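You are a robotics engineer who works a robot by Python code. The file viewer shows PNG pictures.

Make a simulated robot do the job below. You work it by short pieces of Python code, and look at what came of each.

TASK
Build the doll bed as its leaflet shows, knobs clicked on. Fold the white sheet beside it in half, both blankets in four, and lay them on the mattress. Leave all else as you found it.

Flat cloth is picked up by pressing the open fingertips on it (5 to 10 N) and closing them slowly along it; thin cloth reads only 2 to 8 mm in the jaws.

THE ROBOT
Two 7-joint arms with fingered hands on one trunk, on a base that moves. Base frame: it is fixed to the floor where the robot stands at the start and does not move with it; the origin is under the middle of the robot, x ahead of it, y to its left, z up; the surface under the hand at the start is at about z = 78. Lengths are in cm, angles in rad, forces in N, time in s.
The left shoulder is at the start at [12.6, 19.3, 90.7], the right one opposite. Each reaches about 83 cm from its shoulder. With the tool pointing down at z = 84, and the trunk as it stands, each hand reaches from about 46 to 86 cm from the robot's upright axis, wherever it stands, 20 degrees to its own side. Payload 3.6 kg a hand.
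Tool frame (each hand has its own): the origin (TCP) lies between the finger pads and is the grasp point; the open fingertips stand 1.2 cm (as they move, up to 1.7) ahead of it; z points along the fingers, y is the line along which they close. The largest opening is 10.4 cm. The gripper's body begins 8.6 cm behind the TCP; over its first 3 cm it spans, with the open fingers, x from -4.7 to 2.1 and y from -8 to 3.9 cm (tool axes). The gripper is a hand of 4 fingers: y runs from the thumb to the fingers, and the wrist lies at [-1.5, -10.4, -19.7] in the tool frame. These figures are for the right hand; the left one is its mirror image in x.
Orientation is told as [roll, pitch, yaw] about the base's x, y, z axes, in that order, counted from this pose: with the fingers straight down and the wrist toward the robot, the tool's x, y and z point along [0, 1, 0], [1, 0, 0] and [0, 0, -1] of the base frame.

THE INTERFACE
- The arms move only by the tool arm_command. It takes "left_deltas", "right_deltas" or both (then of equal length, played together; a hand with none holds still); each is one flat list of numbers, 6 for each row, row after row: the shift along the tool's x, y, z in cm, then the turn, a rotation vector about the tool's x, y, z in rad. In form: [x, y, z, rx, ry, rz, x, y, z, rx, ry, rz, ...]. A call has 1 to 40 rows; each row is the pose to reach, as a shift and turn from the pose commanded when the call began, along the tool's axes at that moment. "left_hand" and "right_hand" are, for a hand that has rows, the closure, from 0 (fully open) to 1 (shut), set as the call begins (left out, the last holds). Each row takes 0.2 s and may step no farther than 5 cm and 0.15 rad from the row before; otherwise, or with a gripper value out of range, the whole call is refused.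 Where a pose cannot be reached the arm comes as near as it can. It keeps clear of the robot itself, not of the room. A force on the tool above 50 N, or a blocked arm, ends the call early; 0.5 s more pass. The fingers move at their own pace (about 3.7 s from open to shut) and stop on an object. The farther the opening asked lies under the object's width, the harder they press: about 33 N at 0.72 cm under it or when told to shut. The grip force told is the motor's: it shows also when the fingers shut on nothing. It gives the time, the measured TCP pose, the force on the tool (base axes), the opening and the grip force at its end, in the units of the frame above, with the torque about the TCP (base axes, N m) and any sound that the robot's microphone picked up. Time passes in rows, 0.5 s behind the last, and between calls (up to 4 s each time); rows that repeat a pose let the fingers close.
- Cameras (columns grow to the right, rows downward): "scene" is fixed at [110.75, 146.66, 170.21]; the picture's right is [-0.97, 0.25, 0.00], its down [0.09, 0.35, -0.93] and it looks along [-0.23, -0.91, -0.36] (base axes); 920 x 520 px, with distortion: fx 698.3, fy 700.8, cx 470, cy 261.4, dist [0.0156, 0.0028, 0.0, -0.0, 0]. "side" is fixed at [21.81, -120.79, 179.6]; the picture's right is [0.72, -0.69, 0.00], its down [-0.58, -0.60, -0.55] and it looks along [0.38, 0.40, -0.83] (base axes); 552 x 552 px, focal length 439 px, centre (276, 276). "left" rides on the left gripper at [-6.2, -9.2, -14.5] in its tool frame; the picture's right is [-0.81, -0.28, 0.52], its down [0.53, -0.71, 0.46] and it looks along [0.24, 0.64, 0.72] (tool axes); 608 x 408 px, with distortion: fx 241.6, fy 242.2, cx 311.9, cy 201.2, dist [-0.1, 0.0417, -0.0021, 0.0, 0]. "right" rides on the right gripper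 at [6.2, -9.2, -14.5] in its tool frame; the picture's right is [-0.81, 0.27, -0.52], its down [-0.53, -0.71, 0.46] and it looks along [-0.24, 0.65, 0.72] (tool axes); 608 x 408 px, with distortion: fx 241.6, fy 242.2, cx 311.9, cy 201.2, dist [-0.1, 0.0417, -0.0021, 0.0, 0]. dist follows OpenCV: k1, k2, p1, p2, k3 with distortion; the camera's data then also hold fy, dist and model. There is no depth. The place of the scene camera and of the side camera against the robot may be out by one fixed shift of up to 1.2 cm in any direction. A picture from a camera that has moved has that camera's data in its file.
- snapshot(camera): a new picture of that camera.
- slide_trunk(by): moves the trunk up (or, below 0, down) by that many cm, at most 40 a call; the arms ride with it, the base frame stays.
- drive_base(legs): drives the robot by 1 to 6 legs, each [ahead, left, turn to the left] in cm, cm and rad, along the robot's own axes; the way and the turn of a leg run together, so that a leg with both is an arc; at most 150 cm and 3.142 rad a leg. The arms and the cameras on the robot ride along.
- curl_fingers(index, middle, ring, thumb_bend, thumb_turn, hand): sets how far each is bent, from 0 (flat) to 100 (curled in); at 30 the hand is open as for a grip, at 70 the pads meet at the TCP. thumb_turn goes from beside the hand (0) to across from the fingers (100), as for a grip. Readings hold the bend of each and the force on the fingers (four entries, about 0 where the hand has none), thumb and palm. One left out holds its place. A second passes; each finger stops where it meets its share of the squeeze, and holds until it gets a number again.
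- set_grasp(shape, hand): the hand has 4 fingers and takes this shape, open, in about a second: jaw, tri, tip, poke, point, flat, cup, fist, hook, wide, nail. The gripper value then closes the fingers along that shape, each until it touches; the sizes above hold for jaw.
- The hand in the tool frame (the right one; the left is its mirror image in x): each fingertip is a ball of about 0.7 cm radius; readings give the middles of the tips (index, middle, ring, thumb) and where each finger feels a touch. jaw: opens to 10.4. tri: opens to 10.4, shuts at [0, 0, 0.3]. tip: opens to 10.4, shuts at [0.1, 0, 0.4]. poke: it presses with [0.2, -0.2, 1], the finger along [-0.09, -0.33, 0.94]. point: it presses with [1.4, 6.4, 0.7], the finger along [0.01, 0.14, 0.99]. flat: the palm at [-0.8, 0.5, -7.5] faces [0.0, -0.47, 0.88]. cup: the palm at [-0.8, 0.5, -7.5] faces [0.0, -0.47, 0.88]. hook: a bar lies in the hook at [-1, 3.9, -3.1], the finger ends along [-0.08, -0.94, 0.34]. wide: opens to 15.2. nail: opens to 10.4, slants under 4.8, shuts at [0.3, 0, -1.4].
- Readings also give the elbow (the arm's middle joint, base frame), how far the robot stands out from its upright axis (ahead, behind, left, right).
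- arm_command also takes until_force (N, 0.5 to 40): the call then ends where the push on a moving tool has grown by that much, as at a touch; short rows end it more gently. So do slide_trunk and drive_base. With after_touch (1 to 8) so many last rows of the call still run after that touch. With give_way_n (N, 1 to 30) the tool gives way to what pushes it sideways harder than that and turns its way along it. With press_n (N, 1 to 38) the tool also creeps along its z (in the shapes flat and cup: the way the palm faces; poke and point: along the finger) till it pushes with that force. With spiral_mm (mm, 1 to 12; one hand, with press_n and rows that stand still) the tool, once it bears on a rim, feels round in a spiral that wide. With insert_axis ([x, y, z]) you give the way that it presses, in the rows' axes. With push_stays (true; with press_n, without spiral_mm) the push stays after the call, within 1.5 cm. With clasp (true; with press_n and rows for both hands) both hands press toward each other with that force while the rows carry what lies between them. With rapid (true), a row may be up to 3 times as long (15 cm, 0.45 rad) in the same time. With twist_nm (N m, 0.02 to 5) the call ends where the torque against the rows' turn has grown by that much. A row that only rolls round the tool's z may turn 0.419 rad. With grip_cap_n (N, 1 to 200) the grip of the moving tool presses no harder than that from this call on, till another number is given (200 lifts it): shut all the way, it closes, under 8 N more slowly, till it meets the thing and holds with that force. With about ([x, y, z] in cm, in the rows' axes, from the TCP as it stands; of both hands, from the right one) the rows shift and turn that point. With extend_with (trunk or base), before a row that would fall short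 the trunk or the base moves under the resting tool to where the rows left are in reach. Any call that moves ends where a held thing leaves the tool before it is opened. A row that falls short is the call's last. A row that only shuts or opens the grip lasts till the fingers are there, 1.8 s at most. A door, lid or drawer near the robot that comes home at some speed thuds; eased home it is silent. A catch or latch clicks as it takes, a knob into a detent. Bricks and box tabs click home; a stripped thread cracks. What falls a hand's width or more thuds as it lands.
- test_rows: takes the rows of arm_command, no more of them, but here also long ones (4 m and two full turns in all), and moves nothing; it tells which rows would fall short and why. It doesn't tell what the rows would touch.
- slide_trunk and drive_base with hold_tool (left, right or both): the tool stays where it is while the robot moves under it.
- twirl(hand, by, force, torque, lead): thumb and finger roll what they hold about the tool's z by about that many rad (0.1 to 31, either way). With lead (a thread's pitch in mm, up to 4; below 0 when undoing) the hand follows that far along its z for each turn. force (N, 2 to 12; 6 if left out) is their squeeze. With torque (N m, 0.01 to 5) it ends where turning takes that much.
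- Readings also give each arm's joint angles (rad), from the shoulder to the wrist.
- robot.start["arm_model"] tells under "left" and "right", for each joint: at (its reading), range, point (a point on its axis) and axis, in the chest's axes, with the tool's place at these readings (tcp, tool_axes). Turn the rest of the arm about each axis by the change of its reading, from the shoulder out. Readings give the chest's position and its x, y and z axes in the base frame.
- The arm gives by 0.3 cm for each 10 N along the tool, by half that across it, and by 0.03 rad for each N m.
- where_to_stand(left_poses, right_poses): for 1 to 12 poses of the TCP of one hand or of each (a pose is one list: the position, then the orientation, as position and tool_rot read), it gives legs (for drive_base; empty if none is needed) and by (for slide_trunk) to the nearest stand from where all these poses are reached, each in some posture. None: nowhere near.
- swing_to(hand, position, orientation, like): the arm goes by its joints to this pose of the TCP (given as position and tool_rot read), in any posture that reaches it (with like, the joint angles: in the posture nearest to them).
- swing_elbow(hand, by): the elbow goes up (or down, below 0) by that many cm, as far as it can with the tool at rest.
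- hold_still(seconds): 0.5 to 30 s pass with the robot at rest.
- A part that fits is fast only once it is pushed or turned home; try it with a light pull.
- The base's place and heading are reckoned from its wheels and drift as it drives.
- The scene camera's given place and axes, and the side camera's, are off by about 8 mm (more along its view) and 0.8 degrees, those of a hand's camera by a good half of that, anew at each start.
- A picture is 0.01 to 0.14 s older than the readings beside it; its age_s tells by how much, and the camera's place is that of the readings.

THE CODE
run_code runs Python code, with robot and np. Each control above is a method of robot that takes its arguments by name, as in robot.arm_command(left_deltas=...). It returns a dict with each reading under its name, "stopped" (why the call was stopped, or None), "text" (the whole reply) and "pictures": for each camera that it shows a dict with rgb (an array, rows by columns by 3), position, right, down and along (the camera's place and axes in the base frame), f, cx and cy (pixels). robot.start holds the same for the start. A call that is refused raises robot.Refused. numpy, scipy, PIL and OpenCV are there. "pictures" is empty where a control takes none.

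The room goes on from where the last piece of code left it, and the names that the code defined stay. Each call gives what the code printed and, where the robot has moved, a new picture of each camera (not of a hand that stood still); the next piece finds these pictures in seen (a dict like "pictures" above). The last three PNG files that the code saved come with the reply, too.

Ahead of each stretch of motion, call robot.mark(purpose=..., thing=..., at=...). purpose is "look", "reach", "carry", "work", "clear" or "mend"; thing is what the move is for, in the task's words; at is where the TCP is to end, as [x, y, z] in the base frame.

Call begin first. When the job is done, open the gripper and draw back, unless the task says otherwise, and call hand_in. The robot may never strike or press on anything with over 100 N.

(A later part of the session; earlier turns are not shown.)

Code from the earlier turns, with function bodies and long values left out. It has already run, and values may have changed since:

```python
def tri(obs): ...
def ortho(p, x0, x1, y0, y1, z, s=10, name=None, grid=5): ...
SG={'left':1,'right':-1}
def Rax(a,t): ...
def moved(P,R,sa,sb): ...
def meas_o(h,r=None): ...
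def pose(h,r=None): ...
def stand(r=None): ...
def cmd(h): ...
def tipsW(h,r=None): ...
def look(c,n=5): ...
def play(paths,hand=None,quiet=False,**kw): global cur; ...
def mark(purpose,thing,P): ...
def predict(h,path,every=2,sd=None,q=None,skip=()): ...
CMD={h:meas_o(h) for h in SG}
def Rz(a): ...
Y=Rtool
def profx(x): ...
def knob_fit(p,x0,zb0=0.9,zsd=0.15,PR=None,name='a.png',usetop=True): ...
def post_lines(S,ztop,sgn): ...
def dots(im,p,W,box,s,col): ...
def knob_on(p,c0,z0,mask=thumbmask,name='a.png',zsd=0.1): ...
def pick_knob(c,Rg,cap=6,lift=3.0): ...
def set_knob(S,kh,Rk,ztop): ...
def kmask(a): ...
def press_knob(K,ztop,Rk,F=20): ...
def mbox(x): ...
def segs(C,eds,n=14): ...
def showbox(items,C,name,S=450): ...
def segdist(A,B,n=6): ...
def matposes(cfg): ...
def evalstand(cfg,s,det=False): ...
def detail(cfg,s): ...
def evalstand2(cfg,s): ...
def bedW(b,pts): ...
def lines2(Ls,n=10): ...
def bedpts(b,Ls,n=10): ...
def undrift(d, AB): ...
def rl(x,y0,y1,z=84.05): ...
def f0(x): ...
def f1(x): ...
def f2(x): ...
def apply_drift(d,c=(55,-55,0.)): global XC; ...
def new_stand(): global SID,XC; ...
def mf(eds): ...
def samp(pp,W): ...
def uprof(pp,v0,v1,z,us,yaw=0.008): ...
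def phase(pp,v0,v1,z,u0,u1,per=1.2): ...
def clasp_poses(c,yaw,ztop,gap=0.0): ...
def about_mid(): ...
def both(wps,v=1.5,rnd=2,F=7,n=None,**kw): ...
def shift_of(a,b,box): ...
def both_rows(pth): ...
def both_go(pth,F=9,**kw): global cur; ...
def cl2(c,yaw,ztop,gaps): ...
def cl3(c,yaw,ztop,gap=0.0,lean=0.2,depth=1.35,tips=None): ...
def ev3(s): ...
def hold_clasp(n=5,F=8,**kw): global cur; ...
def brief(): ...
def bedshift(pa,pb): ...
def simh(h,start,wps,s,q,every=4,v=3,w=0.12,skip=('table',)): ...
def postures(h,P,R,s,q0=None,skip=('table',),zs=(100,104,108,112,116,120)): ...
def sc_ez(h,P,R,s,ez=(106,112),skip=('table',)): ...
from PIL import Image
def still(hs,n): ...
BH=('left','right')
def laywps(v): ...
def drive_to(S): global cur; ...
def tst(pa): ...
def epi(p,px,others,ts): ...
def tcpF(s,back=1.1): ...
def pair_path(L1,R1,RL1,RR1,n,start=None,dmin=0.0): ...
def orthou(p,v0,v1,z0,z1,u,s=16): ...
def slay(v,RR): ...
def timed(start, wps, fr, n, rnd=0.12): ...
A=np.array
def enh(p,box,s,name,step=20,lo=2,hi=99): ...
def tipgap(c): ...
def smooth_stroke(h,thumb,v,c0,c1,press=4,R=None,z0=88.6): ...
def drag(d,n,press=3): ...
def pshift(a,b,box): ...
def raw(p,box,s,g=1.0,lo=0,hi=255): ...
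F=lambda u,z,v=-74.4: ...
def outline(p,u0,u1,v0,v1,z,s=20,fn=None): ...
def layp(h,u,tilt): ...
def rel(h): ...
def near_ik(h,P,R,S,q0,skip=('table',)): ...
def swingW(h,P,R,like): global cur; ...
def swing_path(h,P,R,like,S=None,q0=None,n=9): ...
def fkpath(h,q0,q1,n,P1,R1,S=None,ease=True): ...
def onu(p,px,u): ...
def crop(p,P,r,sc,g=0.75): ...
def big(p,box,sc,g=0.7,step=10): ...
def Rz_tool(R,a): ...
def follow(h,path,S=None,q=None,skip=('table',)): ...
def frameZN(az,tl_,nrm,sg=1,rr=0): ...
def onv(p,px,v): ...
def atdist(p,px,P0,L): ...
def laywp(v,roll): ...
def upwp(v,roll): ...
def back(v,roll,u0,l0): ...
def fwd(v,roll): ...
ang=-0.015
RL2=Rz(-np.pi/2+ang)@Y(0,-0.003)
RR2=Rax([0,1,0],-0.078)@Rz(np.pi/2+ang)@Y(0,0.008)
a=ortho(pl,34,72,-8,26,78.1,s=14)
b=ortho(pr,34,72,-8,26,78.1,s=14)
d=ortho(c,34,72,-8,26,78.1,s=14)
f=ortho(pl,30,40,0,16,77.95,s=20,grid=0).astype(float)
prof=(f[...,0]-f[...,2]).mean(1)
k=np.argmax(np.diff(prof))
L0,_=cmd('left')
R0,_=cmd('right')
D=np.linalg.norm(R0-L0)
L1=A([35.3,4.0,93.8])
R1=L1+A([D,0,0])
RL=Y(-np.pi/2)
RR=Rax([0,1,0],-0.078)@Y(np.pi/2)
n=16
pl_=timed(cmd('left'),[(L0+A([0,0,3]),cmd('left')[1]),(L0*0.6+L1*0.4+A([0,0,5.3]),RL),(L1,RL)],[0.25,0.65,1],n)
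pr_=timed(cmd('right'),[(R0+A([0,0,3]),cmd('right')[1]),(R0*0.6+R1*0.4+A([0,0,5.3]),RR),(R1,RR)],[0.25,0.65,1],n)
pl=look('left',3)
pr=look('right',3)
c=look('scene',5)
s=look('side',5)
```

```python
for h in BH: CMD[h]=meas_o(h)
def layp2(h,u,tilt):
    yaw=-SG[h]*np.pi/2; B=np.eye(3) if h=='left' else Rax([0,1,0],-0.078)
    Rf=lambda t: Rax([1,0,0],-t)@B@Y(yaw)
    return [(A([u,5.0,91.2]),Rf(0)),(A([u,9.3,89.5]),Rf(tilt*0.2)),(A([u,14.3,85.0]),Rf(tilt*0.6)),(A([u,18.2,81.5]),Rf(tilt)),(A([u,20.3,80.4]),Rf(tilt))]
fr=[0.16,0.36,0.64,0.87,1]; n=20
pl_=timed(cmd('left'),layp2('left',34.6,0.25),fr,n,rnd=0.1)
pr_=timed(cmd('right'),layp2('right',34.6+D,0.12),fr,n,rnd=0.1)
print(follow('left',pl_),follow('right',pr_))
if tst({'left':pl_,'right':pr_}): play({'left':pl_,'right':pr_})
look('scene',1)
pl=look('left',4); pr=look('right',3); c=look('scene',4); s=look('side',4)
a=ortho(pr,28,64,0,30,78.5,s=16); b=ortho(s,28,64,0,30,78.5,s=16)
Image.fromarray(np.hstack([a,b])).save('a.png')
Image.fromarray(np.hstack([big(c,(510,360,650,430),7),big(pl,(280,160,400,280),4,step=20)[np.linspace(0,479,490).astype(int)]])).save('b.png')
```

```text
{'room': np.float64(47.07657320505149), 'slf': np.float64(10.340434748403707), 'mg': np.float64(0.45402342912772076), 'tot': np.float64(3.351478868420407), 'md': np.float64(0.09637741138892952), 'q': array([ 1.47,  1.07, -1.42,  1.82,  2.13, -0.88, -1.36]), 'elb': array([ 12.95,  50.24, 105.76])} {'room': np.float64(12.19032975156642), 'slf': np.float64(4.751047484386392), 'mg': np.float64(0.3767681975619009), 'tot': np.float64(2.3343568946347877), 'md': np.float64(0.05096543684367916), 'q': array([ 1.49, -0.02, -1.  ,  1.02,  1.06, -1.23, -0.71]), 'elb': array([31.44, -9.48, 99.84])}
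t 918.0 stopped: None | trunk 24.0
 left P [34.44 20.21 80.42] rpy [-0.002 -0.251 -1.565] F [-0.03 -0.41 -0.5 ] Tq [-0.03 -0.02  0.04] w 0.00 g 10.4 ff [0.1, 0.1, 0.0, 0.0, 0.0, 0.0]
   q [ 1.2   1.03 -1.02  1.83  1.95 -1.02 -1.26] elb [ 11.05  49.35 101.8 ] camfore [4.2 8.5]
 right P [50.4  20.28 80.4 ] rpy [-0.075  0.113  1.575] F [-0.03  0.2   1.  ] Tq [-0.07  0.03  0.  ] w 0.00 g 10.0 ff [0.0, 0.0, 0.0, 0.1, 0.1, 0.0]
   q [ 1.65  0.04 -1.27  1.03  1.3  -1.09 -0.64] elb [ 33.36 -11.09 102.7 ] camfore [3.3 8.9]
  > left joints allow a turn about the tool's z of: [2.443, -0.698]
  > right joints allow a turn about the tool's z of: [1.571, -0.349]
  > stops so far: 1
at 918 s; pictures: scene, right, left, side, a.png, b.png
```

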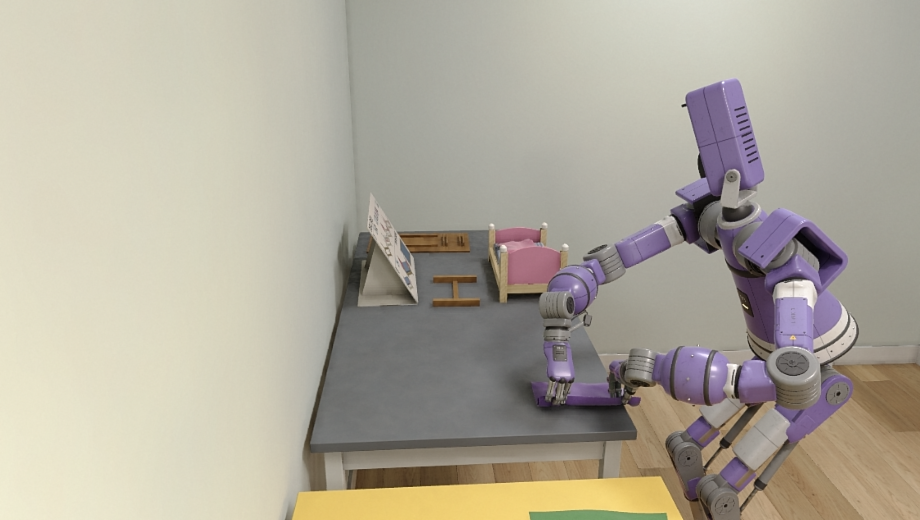

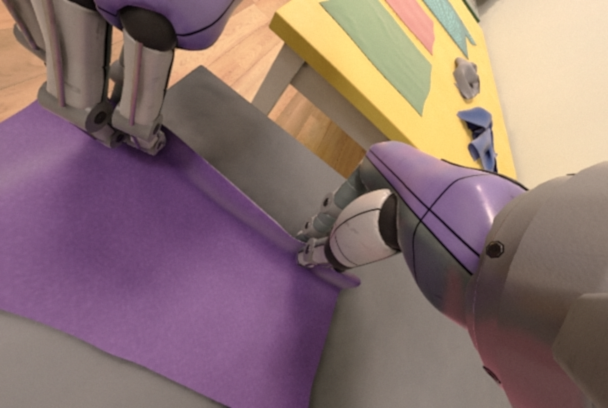

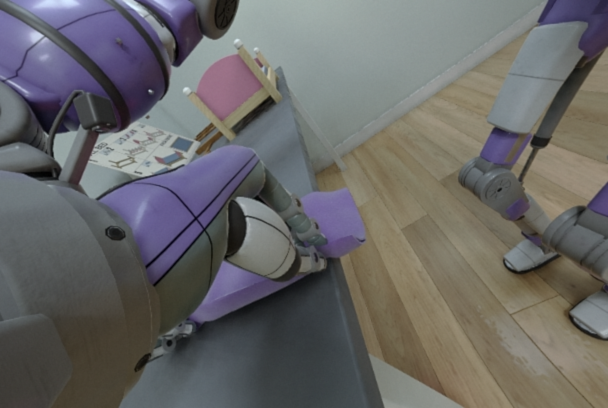

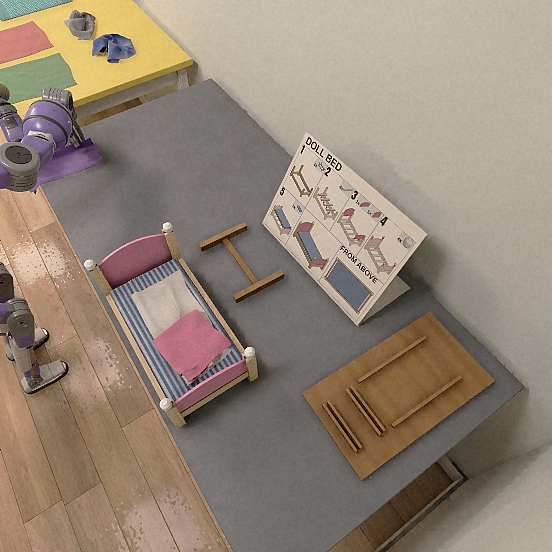

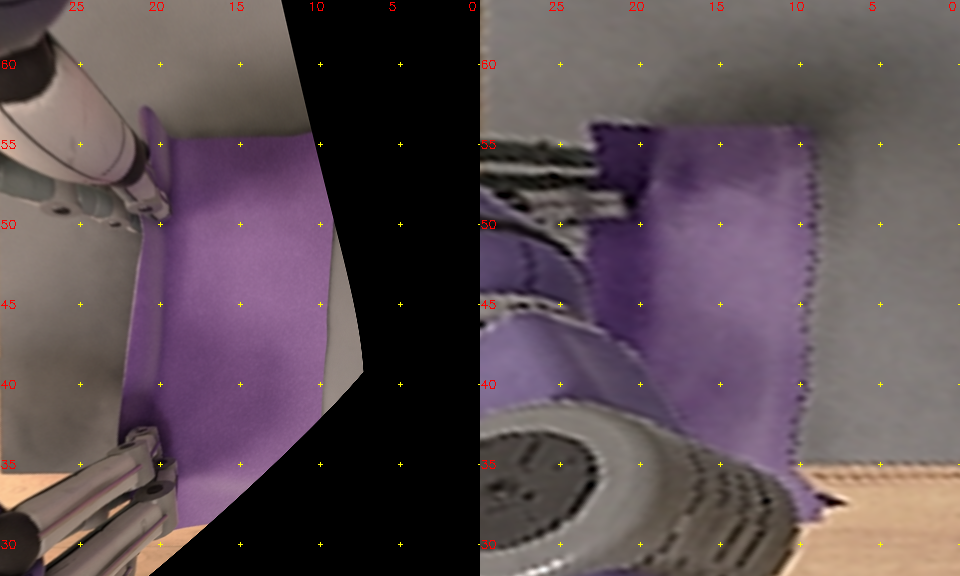

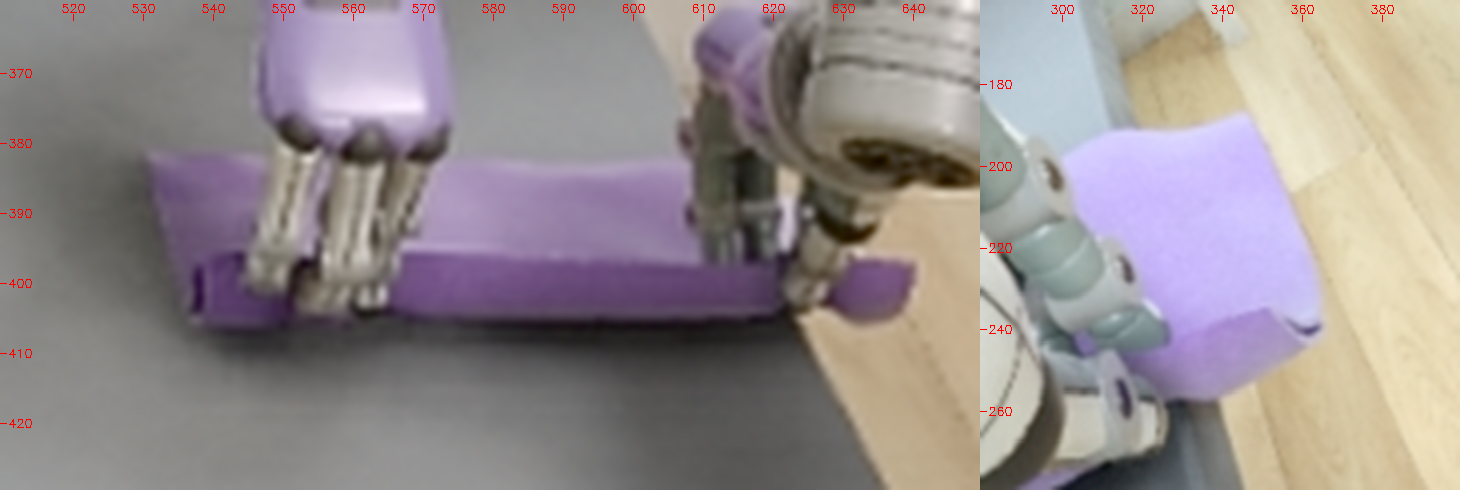

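```python
for h in BH: CMD[h]=meas_o(h)
mark('clear','purple blanket',[34.5,24.8,88])
def rel(h):
    P,R=cmd(h)
    return [(P+A([0,dv,dz]),R) for dv,dz in [(0,0),(0.1,0),(0.4,0),(0.9,0.0),(1.5,0.05),(2.2,0.15),(3.0,0.35),(3.8,0.7),(4.5,1.4),(5.0,2.8),(5.0,4.6),(4.7,6.2),(4.4,7)]]
pa={h:rel(h) for h in BH}
if tst(pa): play(pa,{'left':0.72,'right':0.72})
look('scene',1)
pl=look('left',4); pr=look('right',4); c=look('scene',5); s=look('side',5)
a=ortho(pr,28,64,0,30,78.5,s=16); b=ortho(s,28,64,0,30,78.5,s=16)
Image.fromarray(np.hstack([a,b])).save('a.png')
Image.fromarray(np.hstack([big(c,(510,360,650,430),7),big(pl,(290,180,412,302),4,step=20)[np.linspace(0,487,490).astype(int)]])).save('b.png')
Image.fromarray(big(s,(10,130,120,210),8)).save('c.png')
```

```text
t 921.8 stopped: None | trunk 23.9
 left P [34.37 24.65 87.37] rpy [ 0.    -0.25  -1.565] F [-0.08 -0.12 -0.8 ] Tq [-0.07  0.02 -0.01] w 2.97 g 0.1 ff [0.0, 0.0, 0.1, 0.0, 0.0, 0.0]
   q [ 1.29  1.17 -0.95  1.88  2.1  -1.14 -1.25] elb [  9.45  51.61 105.8 ] camfore [5.2 7.9]
 right P [50.5  24.7  87.39] rpy [-0.073  0.122  1.575] F [0.01 0.51 1.  ] Tq [-0.09 -0.01 -0.02] w 3.03 g 0.0 ff [0.1, 0.1, 0.1, 0.0, 0.0, 0.1]
   q [ 1.89 -0.07 -1.45  0.93  1.54 -1.07 -0.57] elb [ 34.67  -7.43 109.2 ] camfore [2.8 9. ]
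  > left joints allow a turn about the tool's z of: [2.443, -3.316]
  > right joints allow a turn about the tool's z of: [1.571, -0.349]
  > stops so far: 1
at 922 s; pictures: scene, right, left, side, a.png, b.png, c.png
```

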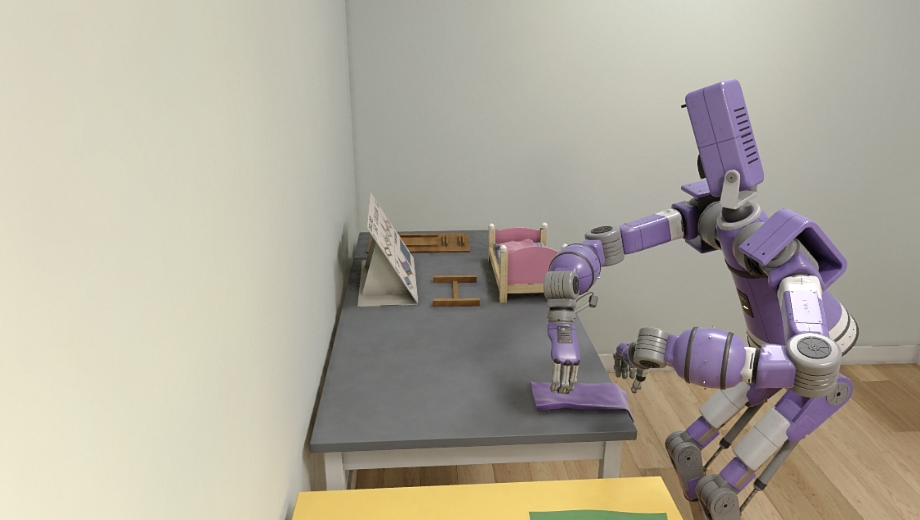

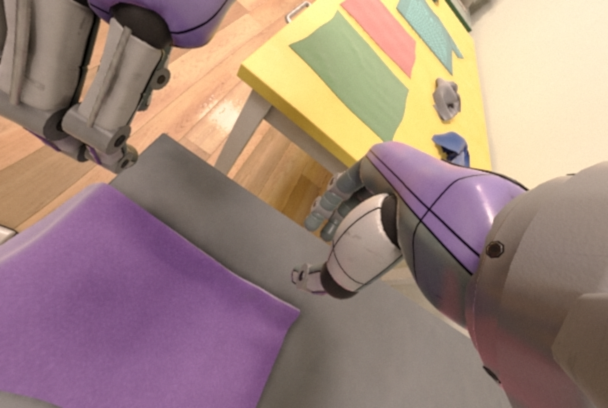

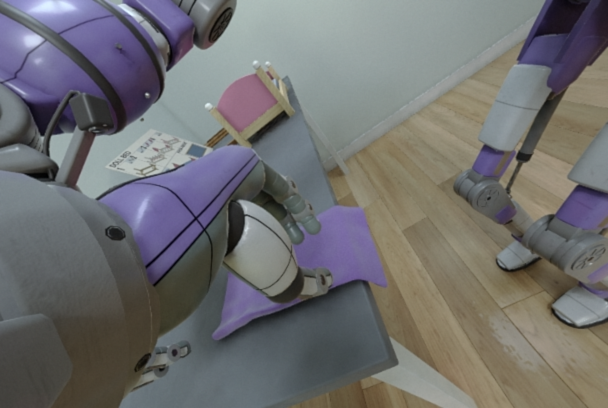

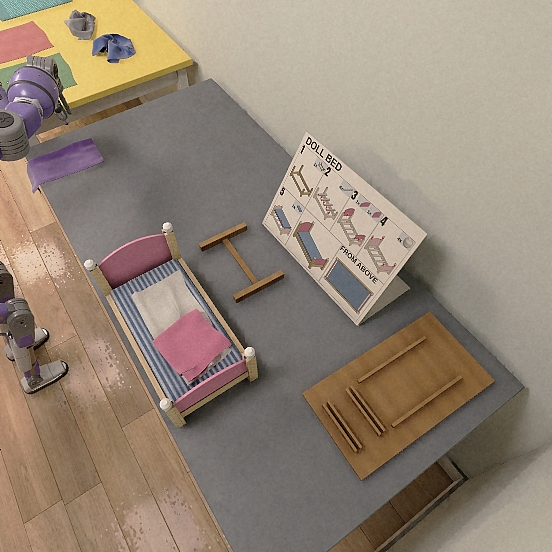

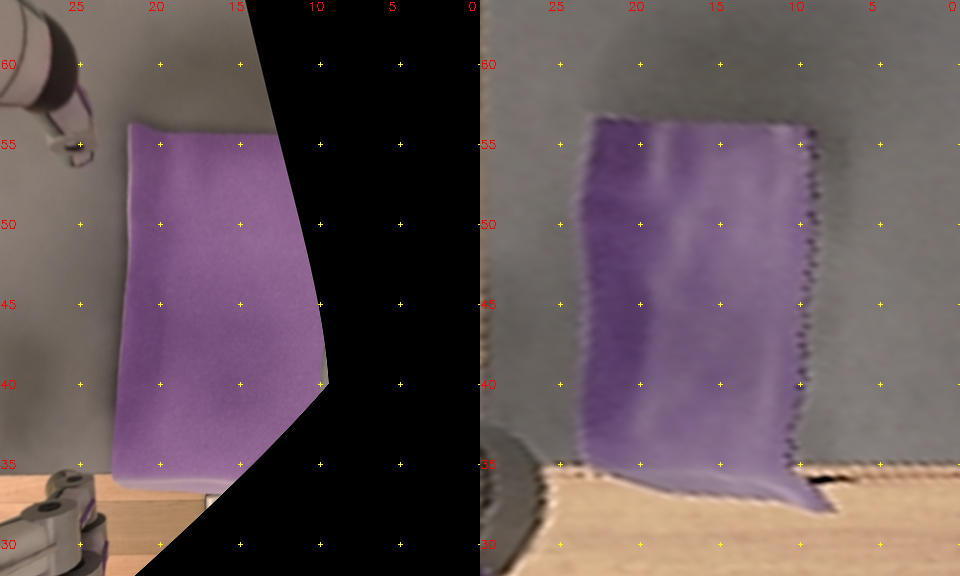

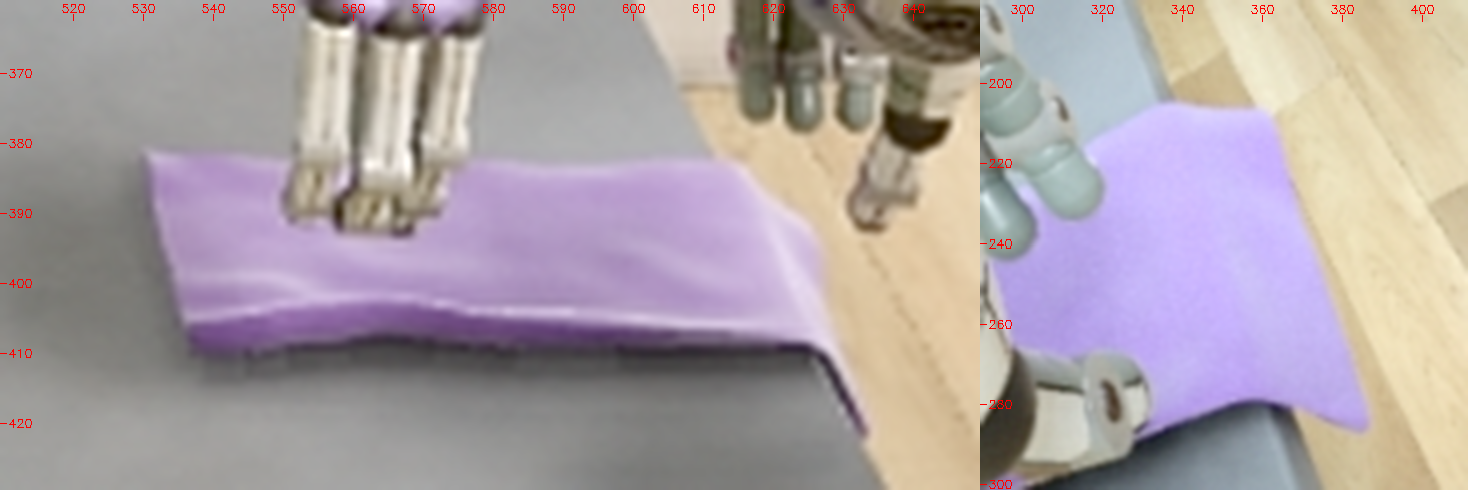

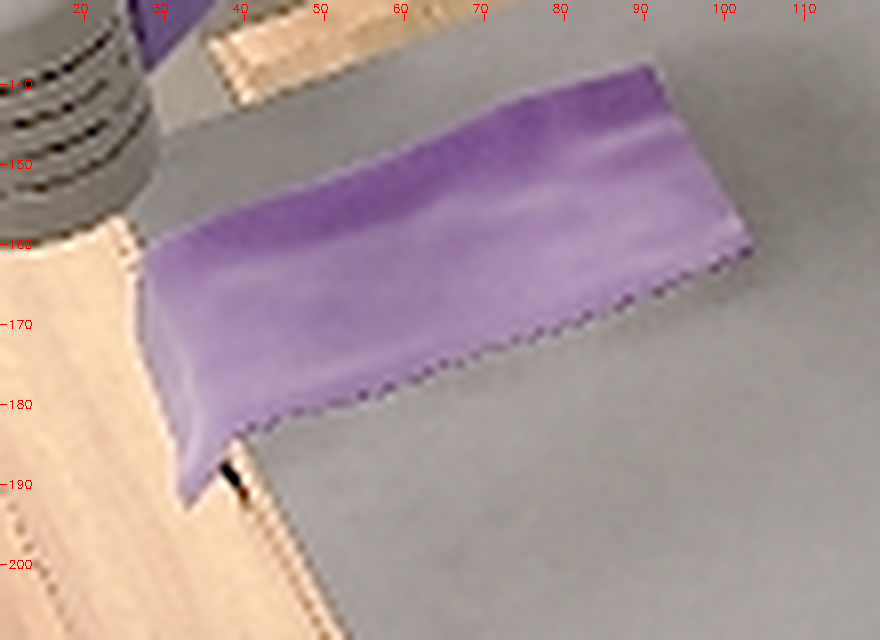

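```python
apply_drift([0.45,0,0])
for h in BH: CMD[h]=meas_o(h)
mark('reach','purple blanket',[34.5,16.3,80])
S6=(-15,-5.5,-0.05,23.9)
print(moved(*pose('left'),stand(),S6)[0],moved(*pose('right'),stand(),S6)[0])
drive_to(S6)
RG=Y(0,1.35)
pl_=timed(cmd('left'),[(A([26.5,11.5,85.]),Y(-0.7,0.45,0)),(A([27.5,16.3,77.3]),RG)],[0.5,1],24)
pr_=timed(cmd('right'),[(A([45,-6,96.]),Y(1.15)),(A([47.4,-26,104.]),Y(0.65,0))],[0.45,1],24,rnd=0.25)
print(follow('left',pl_),follow('right',pr_))
if tst({'left':pl_,'right':pr_}): play({'left':pl_,'right':pr_},{'left':0.55})
print(tipsW('left'))
pl=look('left',6); pr=look('right',6); c=look('scene',5)
Image.fromarray(big(pl,(230,170,470,350),4,step=20)).save('a.png')
Image.fromarray(np.hstack([big(pr,(0,25,110,145),6),big(c,(590,370,650,430),12)])).save('b.png')
```

```text
[26.27 10.07 87.37] [42.23  7.69 87.39]
twist [-11.59  -8.25  -0.15]
t 923.5 stopped: None | trunk 23.9
 left P [26.3   9.6  87.38] rpy [-0.002 -0.249 -1.721] F [-0.54 -0.4  -0.5 ] Tq [-0.02 -0.02  0.03] w 2.97 g 0.0 ff [0.0, 0.0, 0.0, 0.0, 0.0, 0.0]
   q [ 1.29  1.17 -0.95  1.88  2.1  -1.15 -1.25] elb [  5.87  39.99 105.8 ] camfore [5.2 7.9]
 right P [42.17  7.14 87.39] rpy [-0.073  0.122  1.419] F [0.26 0.25 1.  ] Tq [-0.06  0.04 -0.02] w 3.03 g 0.0 ff [0.0, 0.1, 0.0, 0.0, 0.0, 0.0]
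   q [ 1.89 -0.07 -1.45  0.93  1.54 -1.07 -0.57] elb [ 21.56 -22.17 109.2 ] camfore [2.8 9. ]
  > stops so far: 1
[-15.66  -6.14  -0.06  23.87]
{'room': np.float64(55.171447208374396), 'slf': np.float64(11.373680160842152), 'mg': np.float64(0.05479370473904632), 'tot': np.float64(15.100007222264306), 'md': np.float64(0.43811983112743746), 'q': array([ 0.25,  0.73, -0.76,  1.6 , -2.01, -1.29,  2.51]), 'elb': array([-10.23,  32.23,  90.61])} {'room': np.float64(16.567779992231376), 'slf': np.float64(3.3206105560562715), 'mg': np.float64(0.3020511864125824), 'tot': np.float64(3.4276385123906725), 'md': np.float64(0.07546444230201865), 'q': array([ 2.1 ,  0.71, -1.36,  1.3 ,  1.61, -1.17, -0.12]), 'elb': array([ 14.48, -45.33, 116.81])}
t 929.1 stopped: None | trunk 23.9
 left P [27.45 16.25 77.26] rpy [ 0.003 -1.351 -0.005] F [-0.31  0.05 -0.5 ] Tq [-0.01 -0.03  0.  ] w 4.56 g 0.0 ff [0.0, 0.1, 0.0, 0.1, 0.0, 0.1]
   q [ 0.36  0.79 -0.93  1.61 -1.93 -1.39  2.46] elb [-7.65 33.56 91.5 ] camfore [-7.3  6. ]
 right P [ 47.36 -25.97 104.02] rpy [ 0.    -0.002  0.648] F [0.26 0.25 0.9 ] Tq [-0.05  0.08 -0.02] w 3.03 g 0.0 ff [0.0, 0.1, 0.0, 0.1, 0.0, 0.1]
   q [ 2.08  0.73 -1.27  1.36  1.56 -1.22 -0.09] elb [ 14.98 -45.69 115.7 ] camfore [0.9 9.4]
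  > left joints allow a turn about the tool's z of: [1.745, -1.222]
  > right joints allow a turn about the tool's z of: [2.443, -0.873]
  > stops so far: 1
[[28.56 15.72 80.17]
 [28.58 17.3  80.13]
 [28.12 18.94 80.32]
 [27.07 16.28 74.21]]
at 929 s; pictures: scene, right, left, side, a.png, b.png
```

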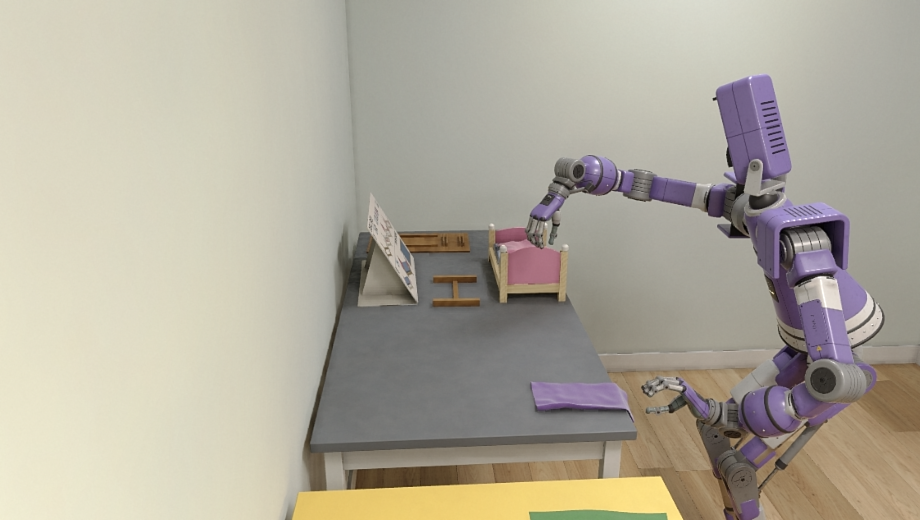

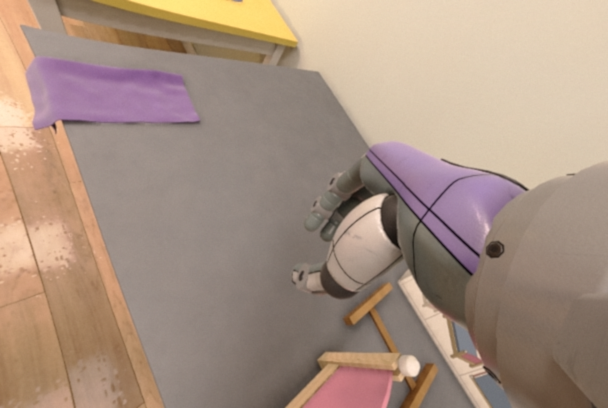

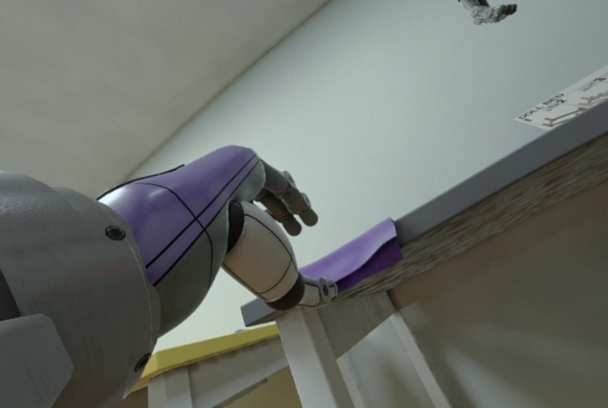

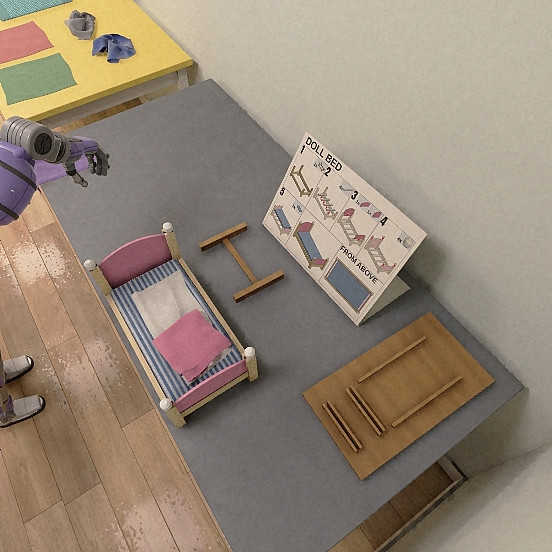

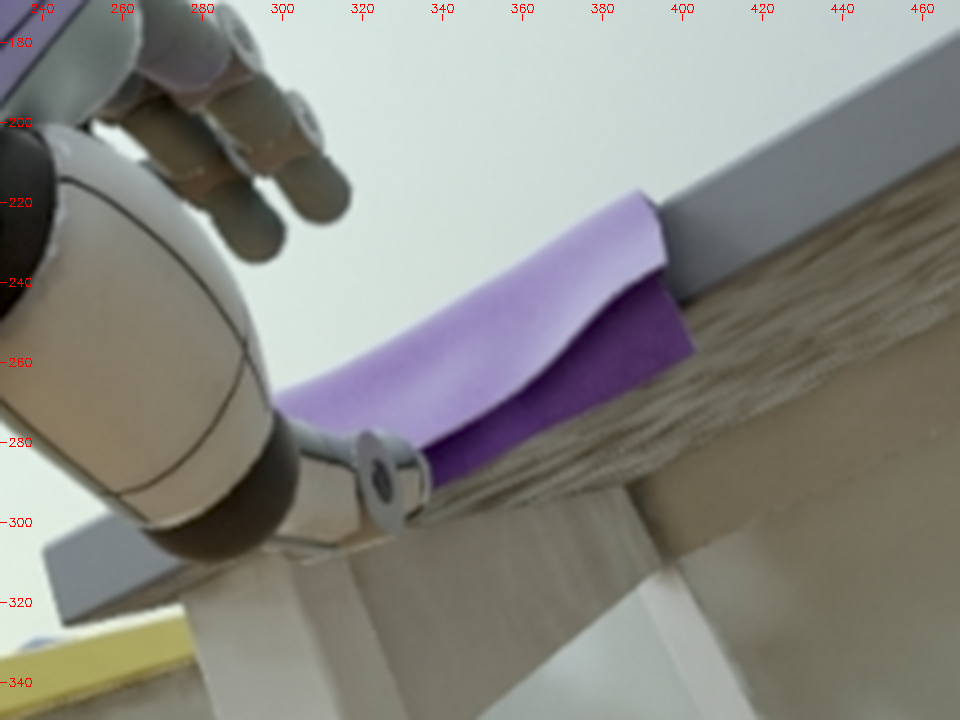

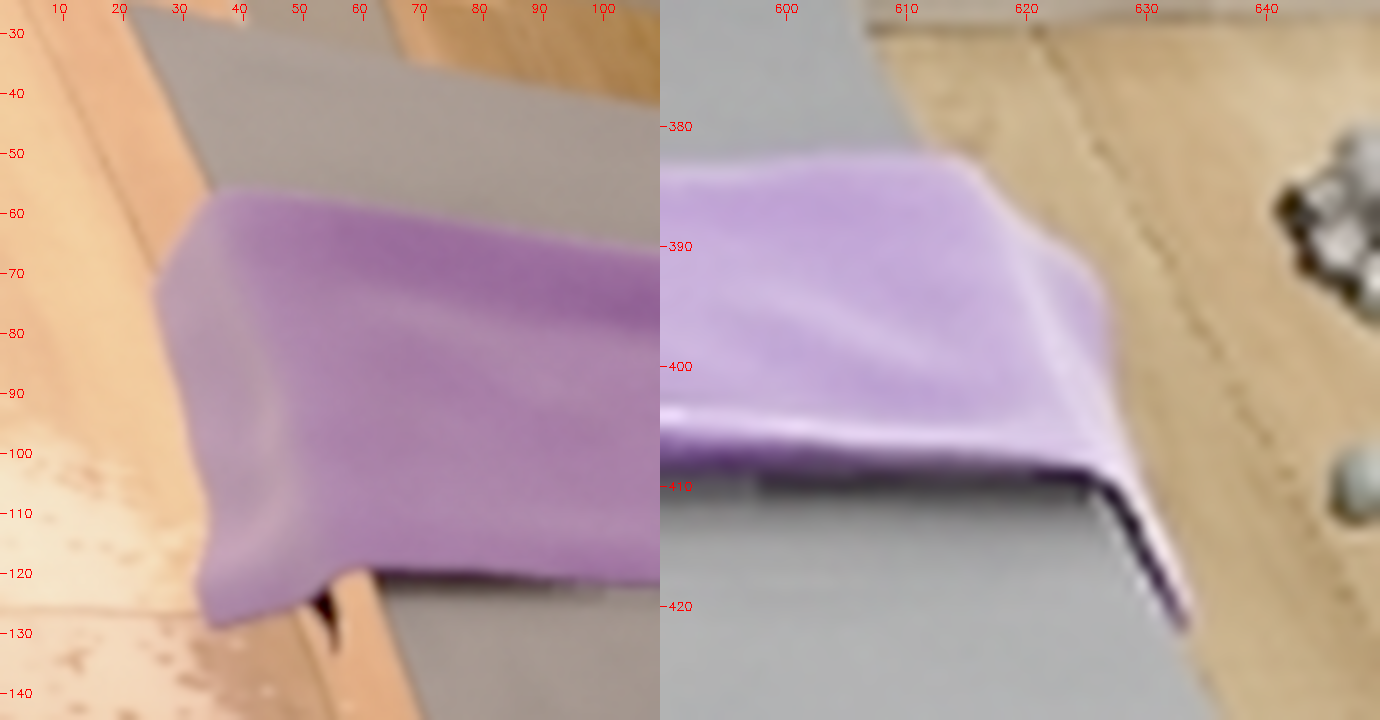

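```python
import inspect
print(stand(), pose('left'))
print('bottom corner',tri([(pl,(403,257)),(pr,(55.5,133))]))
print('top corner',tri([(pl,(396,235.5)),(pr,(35.5,129))]))
```

```text
Rtool (yaw=0, lean=0, roll=0)
(np.float64(-15.699316719635355), np.float64(-6.169983021679343), np.float64(-0.056701518854365446), 23.929999999999993) (array([27.45, 16.25, 77.26]), array([[ 0.  ,  0.22,  0.98],
       [ 1.  , -0.  , -0.  ],
       [ 0.  ,  0.98, -0.22]]))
bottom corner (array([33.44, 11.  , 74.33]), [array([0., 0.]), array([-0., -0.])])
top corner (array([31.66, 10.49, 75.91]), [array([0.1, 0. ]), array([-0., -0.])])
at 929 s; pictures: none, as the robot has not moved
```

```python
_=look('scene',1)
pl=look('left'); pr=look('right'); c=look('scene')
from PIL import Image
big(pl,(250,130,520,360),4).save('a.png')
big(pr,(0,60,160,200),6).save('b.png')
big(c,(540,340,720,460),5).save('c.png')
print(tipsW('left'))
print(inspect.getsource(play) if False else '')
```

```text
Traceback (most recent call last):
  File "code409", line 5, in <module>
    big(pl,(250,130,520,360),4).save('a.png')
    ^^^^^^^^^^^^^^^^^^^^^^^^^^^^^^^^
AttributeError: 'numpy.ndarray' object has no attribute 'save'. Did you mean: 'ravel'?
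at 929 s; pictures: none, as the robot has not moved
```

```python
def sv(a,n): Image.fromarray(np.asarray(a).astype(np.uint8)).save(n)
sv(big(pl,(250,130,520,360),4),'a.png')
sv(big(pr,(0,60,160,200),6),'b.png')
sv(big(c,(540,340,720,460),5),'c.png')
print(tipsW('left'))
```

```text
[[28.56 15.72 80.17]
 [28.58 17.3  80.13]
 [28.12 18.94 80.32]
 [27.07 16.28 74.21]]
at 929 s; pictures: a.png, b.png, c.png
```

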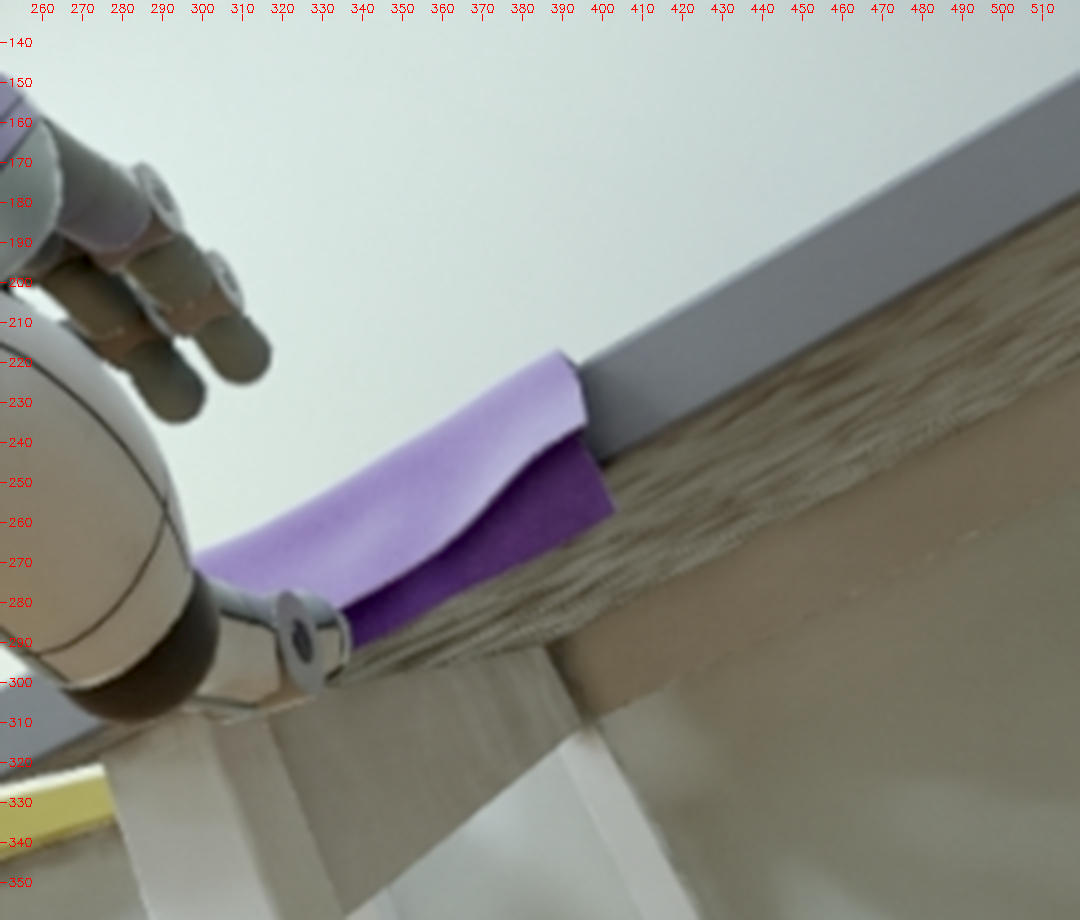

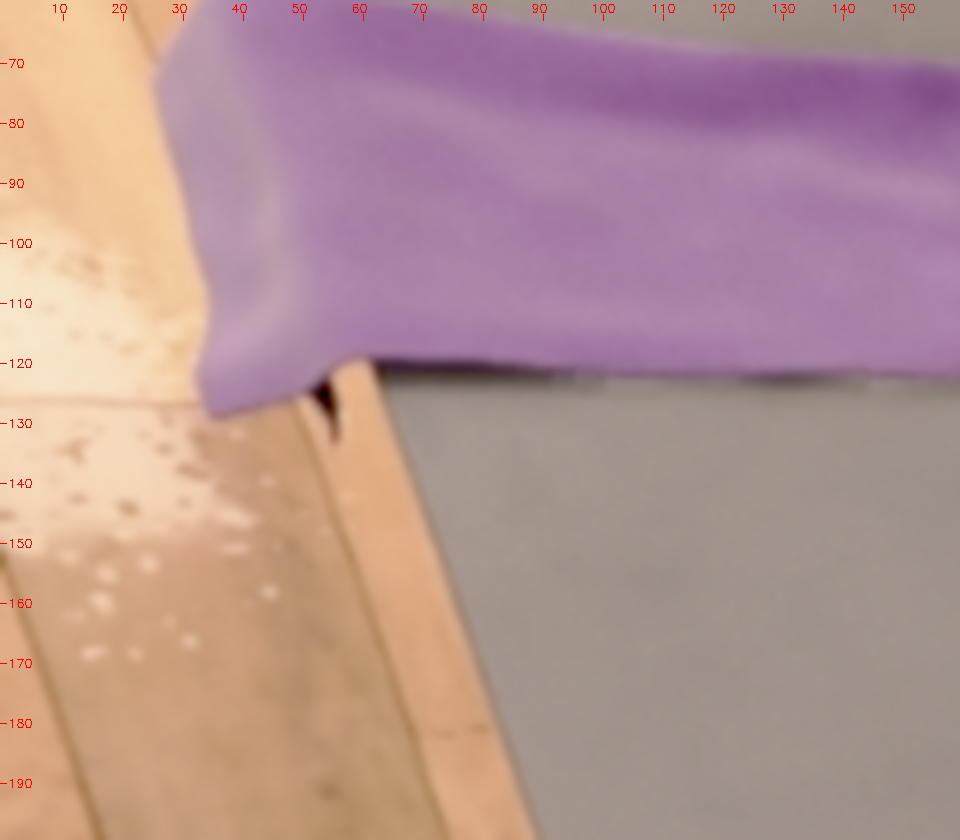

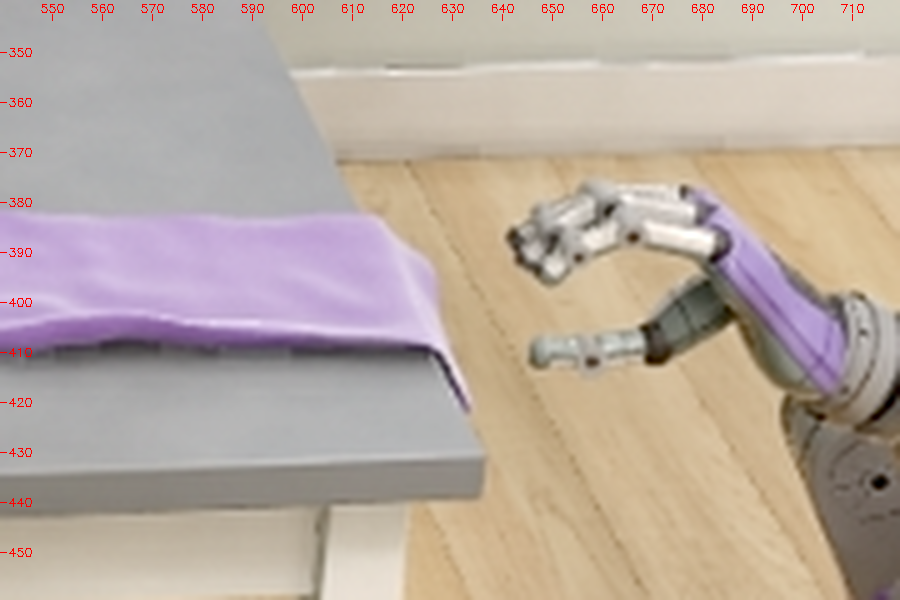

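```python
for px in [(403,257),(370,274),(338,291)]:
    print(px,[np.round(onu(pl,[px],u)[0],2) for u in (32.5,33.3,34.0)])
for px in [(396,235.5),(365,262),(335,281)]:
    print('top',px,[np.round(onu(pl,[px],u)[0],2) for u in (31.5,32.3,33.0)])
print('edge',onu(pl,[(400,218),(402,245)],35.0), onv(c,[(633,422),(625,408)],22.7))
CMD['left']=meas_o('left')
def th2tcp(u,z,c_,R=RG,v=16.25):
    off=R@np.array([0,-(6-5.2*c_),0.3])
    return np.array([u-off[0],v,z-off[2]])
wps=[(th2tcp(u,z,0.35),RG) for u,z in [(30.3,72.3),(35.3,72.2),(35.0,73.3),(33.9,74.4),(33.3,76.0),(33.3,77.3)]]
print([np.round(w[0],2) for w in wps])
path=timed(cmd('left'),wps,[.22,.48,.57,.72,.88,1],22,rnd=0.06)
print(tst({'left':path}))
print(predict('left',path,every=3,skip=('table',)))
```

```text
(403, 257) [array([32.5 , 10.95, 74.21]), array([33.3 , 10.99, 74.31]), array([34.  , 11.03, 74.4 ])]
(370, 274) [array([32.5 , 14.16, 74.25]), array([33.3 , 14.32, 74.35]), array([34.  , 14.45, 74.44])]
(338, 291) [array([32.5 , 17.52, 74.22]), array([33.3 , 17.8 , 74.32]), array([34.  , 18.05, 74.4 ])]
top (396, 235.5) [array([31.5 , 10.49, 75.88]), array([32.3 , 10.52, 76.05]), array([33.  , 10.54, 76.2 ])]
top (365, 262) [array([31.5 , 13.87, 75.2 ]), array([32.3 , 14.02, 75.34]), array([33.  , 14.16, 75.46])]
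top (335, 281) [array([31.5 , 17.05, 74.97]), array([32.3 , 17.32, 75.1 ]), array([33.  , 17.56, 75.22])]
edge [[35.    9.38 77.92]
 [35.   10.58 75.54]] [[33.3  22.7  74.79]
 [35.59 22.7  78.77]]
[array([30.92, 16.25, 76.44]), array([35.92, 16.25, 76.34]), array([35.62, 16.25, 77.44]), array([34.52, 16.25, 78.54]), array([33.92, 16.25, 80.14]), array([33.92, 16.25, 81.44])]
True
0 [27.61 16.25 77.22] [ 0.37  0.8  -0.96  1.59 -1.9  -1.4   2.47] elb [-7.55 33.4  91.55] room 55.8 self 12.2 dq 0.03 cam [-7.3  6.1]
3 [29.64 16.25 76.75] [ 0.43  0.78 -0.98  1.54 -1.88 -1.38  2.49] elb [-6.17 32.8  91.09] room 55.0 self 11.9 dq 0.03 cam [-7.3  6.1]
6 [32.33 16.25 76.42] [ 0.51  0.75 -1.    1.47 -1.85 -1.35  2.52] elb [-4.35 32.04 90.66] room 53.9 self 11.5 dq 0.03 cam [-7.2  6.1]
9 [35.31 16.25 76.36] [ 0.59  0.73 -1.02  1.39 -1.82 -1.32  2.54] elb [-2.35 31.24 90.4 ] room 52.9 self 11.1 dq 0.03 cam [-7.2  6.1]
12 [35.38 16.25 77.69] [ 0.58  0.75 -1.01  1.46 -1.81 -1.3   2.51] elb [-2.59 31.99 90.94] room 52.7 self 11.5 dq 0.03 cam [-7.4  5.9]
15 [34.38 16.25 78.93] [ 0.54  0.79 -0.98  1.55 -1.8  -1.29  2.47] elb [-3.51 32.92 91.52] room 53.0 self 12.0 dq 0.03 cam [-7.6  5.6]
18 [33.92 16.25 80.5 ] [ 0.51  0.82 -0.95  1.63 -1.78 -1.28  2.43] elb [-4.1  33.8  92.21] room 53.0 self 12.5 dq 0.03 cam [-7.9  5.3]
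21 [33.92 16.25 81.44] [ 0.5   0.84 -0.94  1.67 -1.77 -1.26  2.4 ] elb [-4.26 34.23 92.59] room 53.0 self 12.8 dq 0.00 cam [-8.   5.1]
[ 0.5   0.84 -0.94  1.67 -1.77 -1.26  2.4 ]
at 929 s; pictures: scene, side
```

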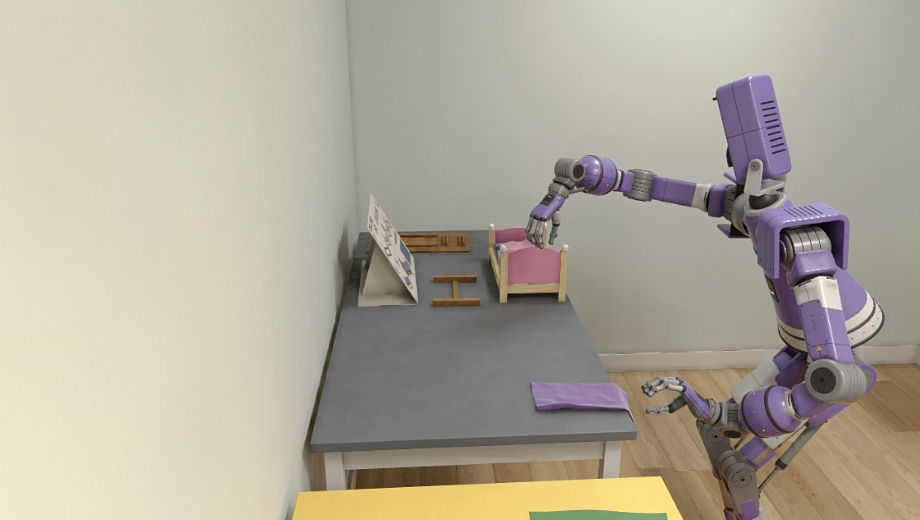

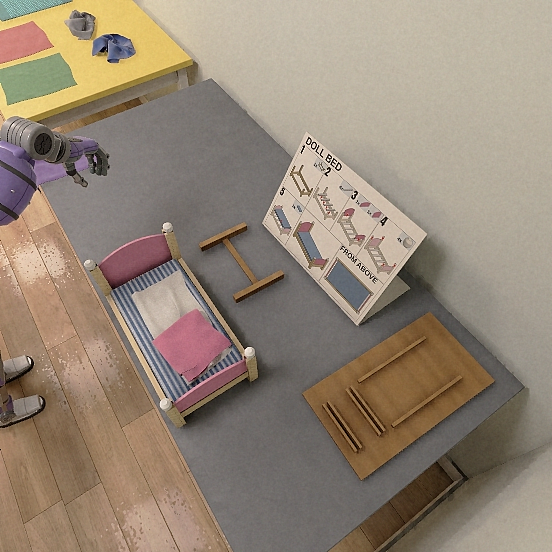

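```python
mark('reach','purple blanket',wps[-1][0])
r=play({'left':path},{'left':0.35},until_force=8)
print(tipsW('left'))
_=look('scene',1)
pl=look('left'); pr=look('right'); c=look('scene')
sv(big(pl,(200,130,470,360),4),'a.png')
sv(big(pr,(0,20,160,180),6),'b.png')
sv(big(c,(560,340,720,460),6),'c.png')
```

```text
t 935.3 stopped: None | trunk 23.9
 left P [33.93 16.33 81.45] rpy [ 0.    -1.353  0.005] F [-0.18 -0.13 -0.7 ] Tq [-0.02 -0.07  0.02] w 6.57 g 0.1 ff [0.0, 0.1, 0.0, 0.0, 0.0, 0.0]
   q [ 0.47  0.82 -0.86  1.69 -1.82 -1.23  2.4 ] elb [-4.91 34.12 92.  ] camfore [-8.1  4.9]
  > left joints allow a turn about the tool's z of: [1.745, -3.84]
  > stops so far: 1
[[35.2  15.71 85.35]
 [35.18 17.49 85.25]
 [34.81 19.   85.49]
 [33.37 16.33 77.32]]
at 935 s; pictures: scene, left, side, a.png, b.png, c.png
```

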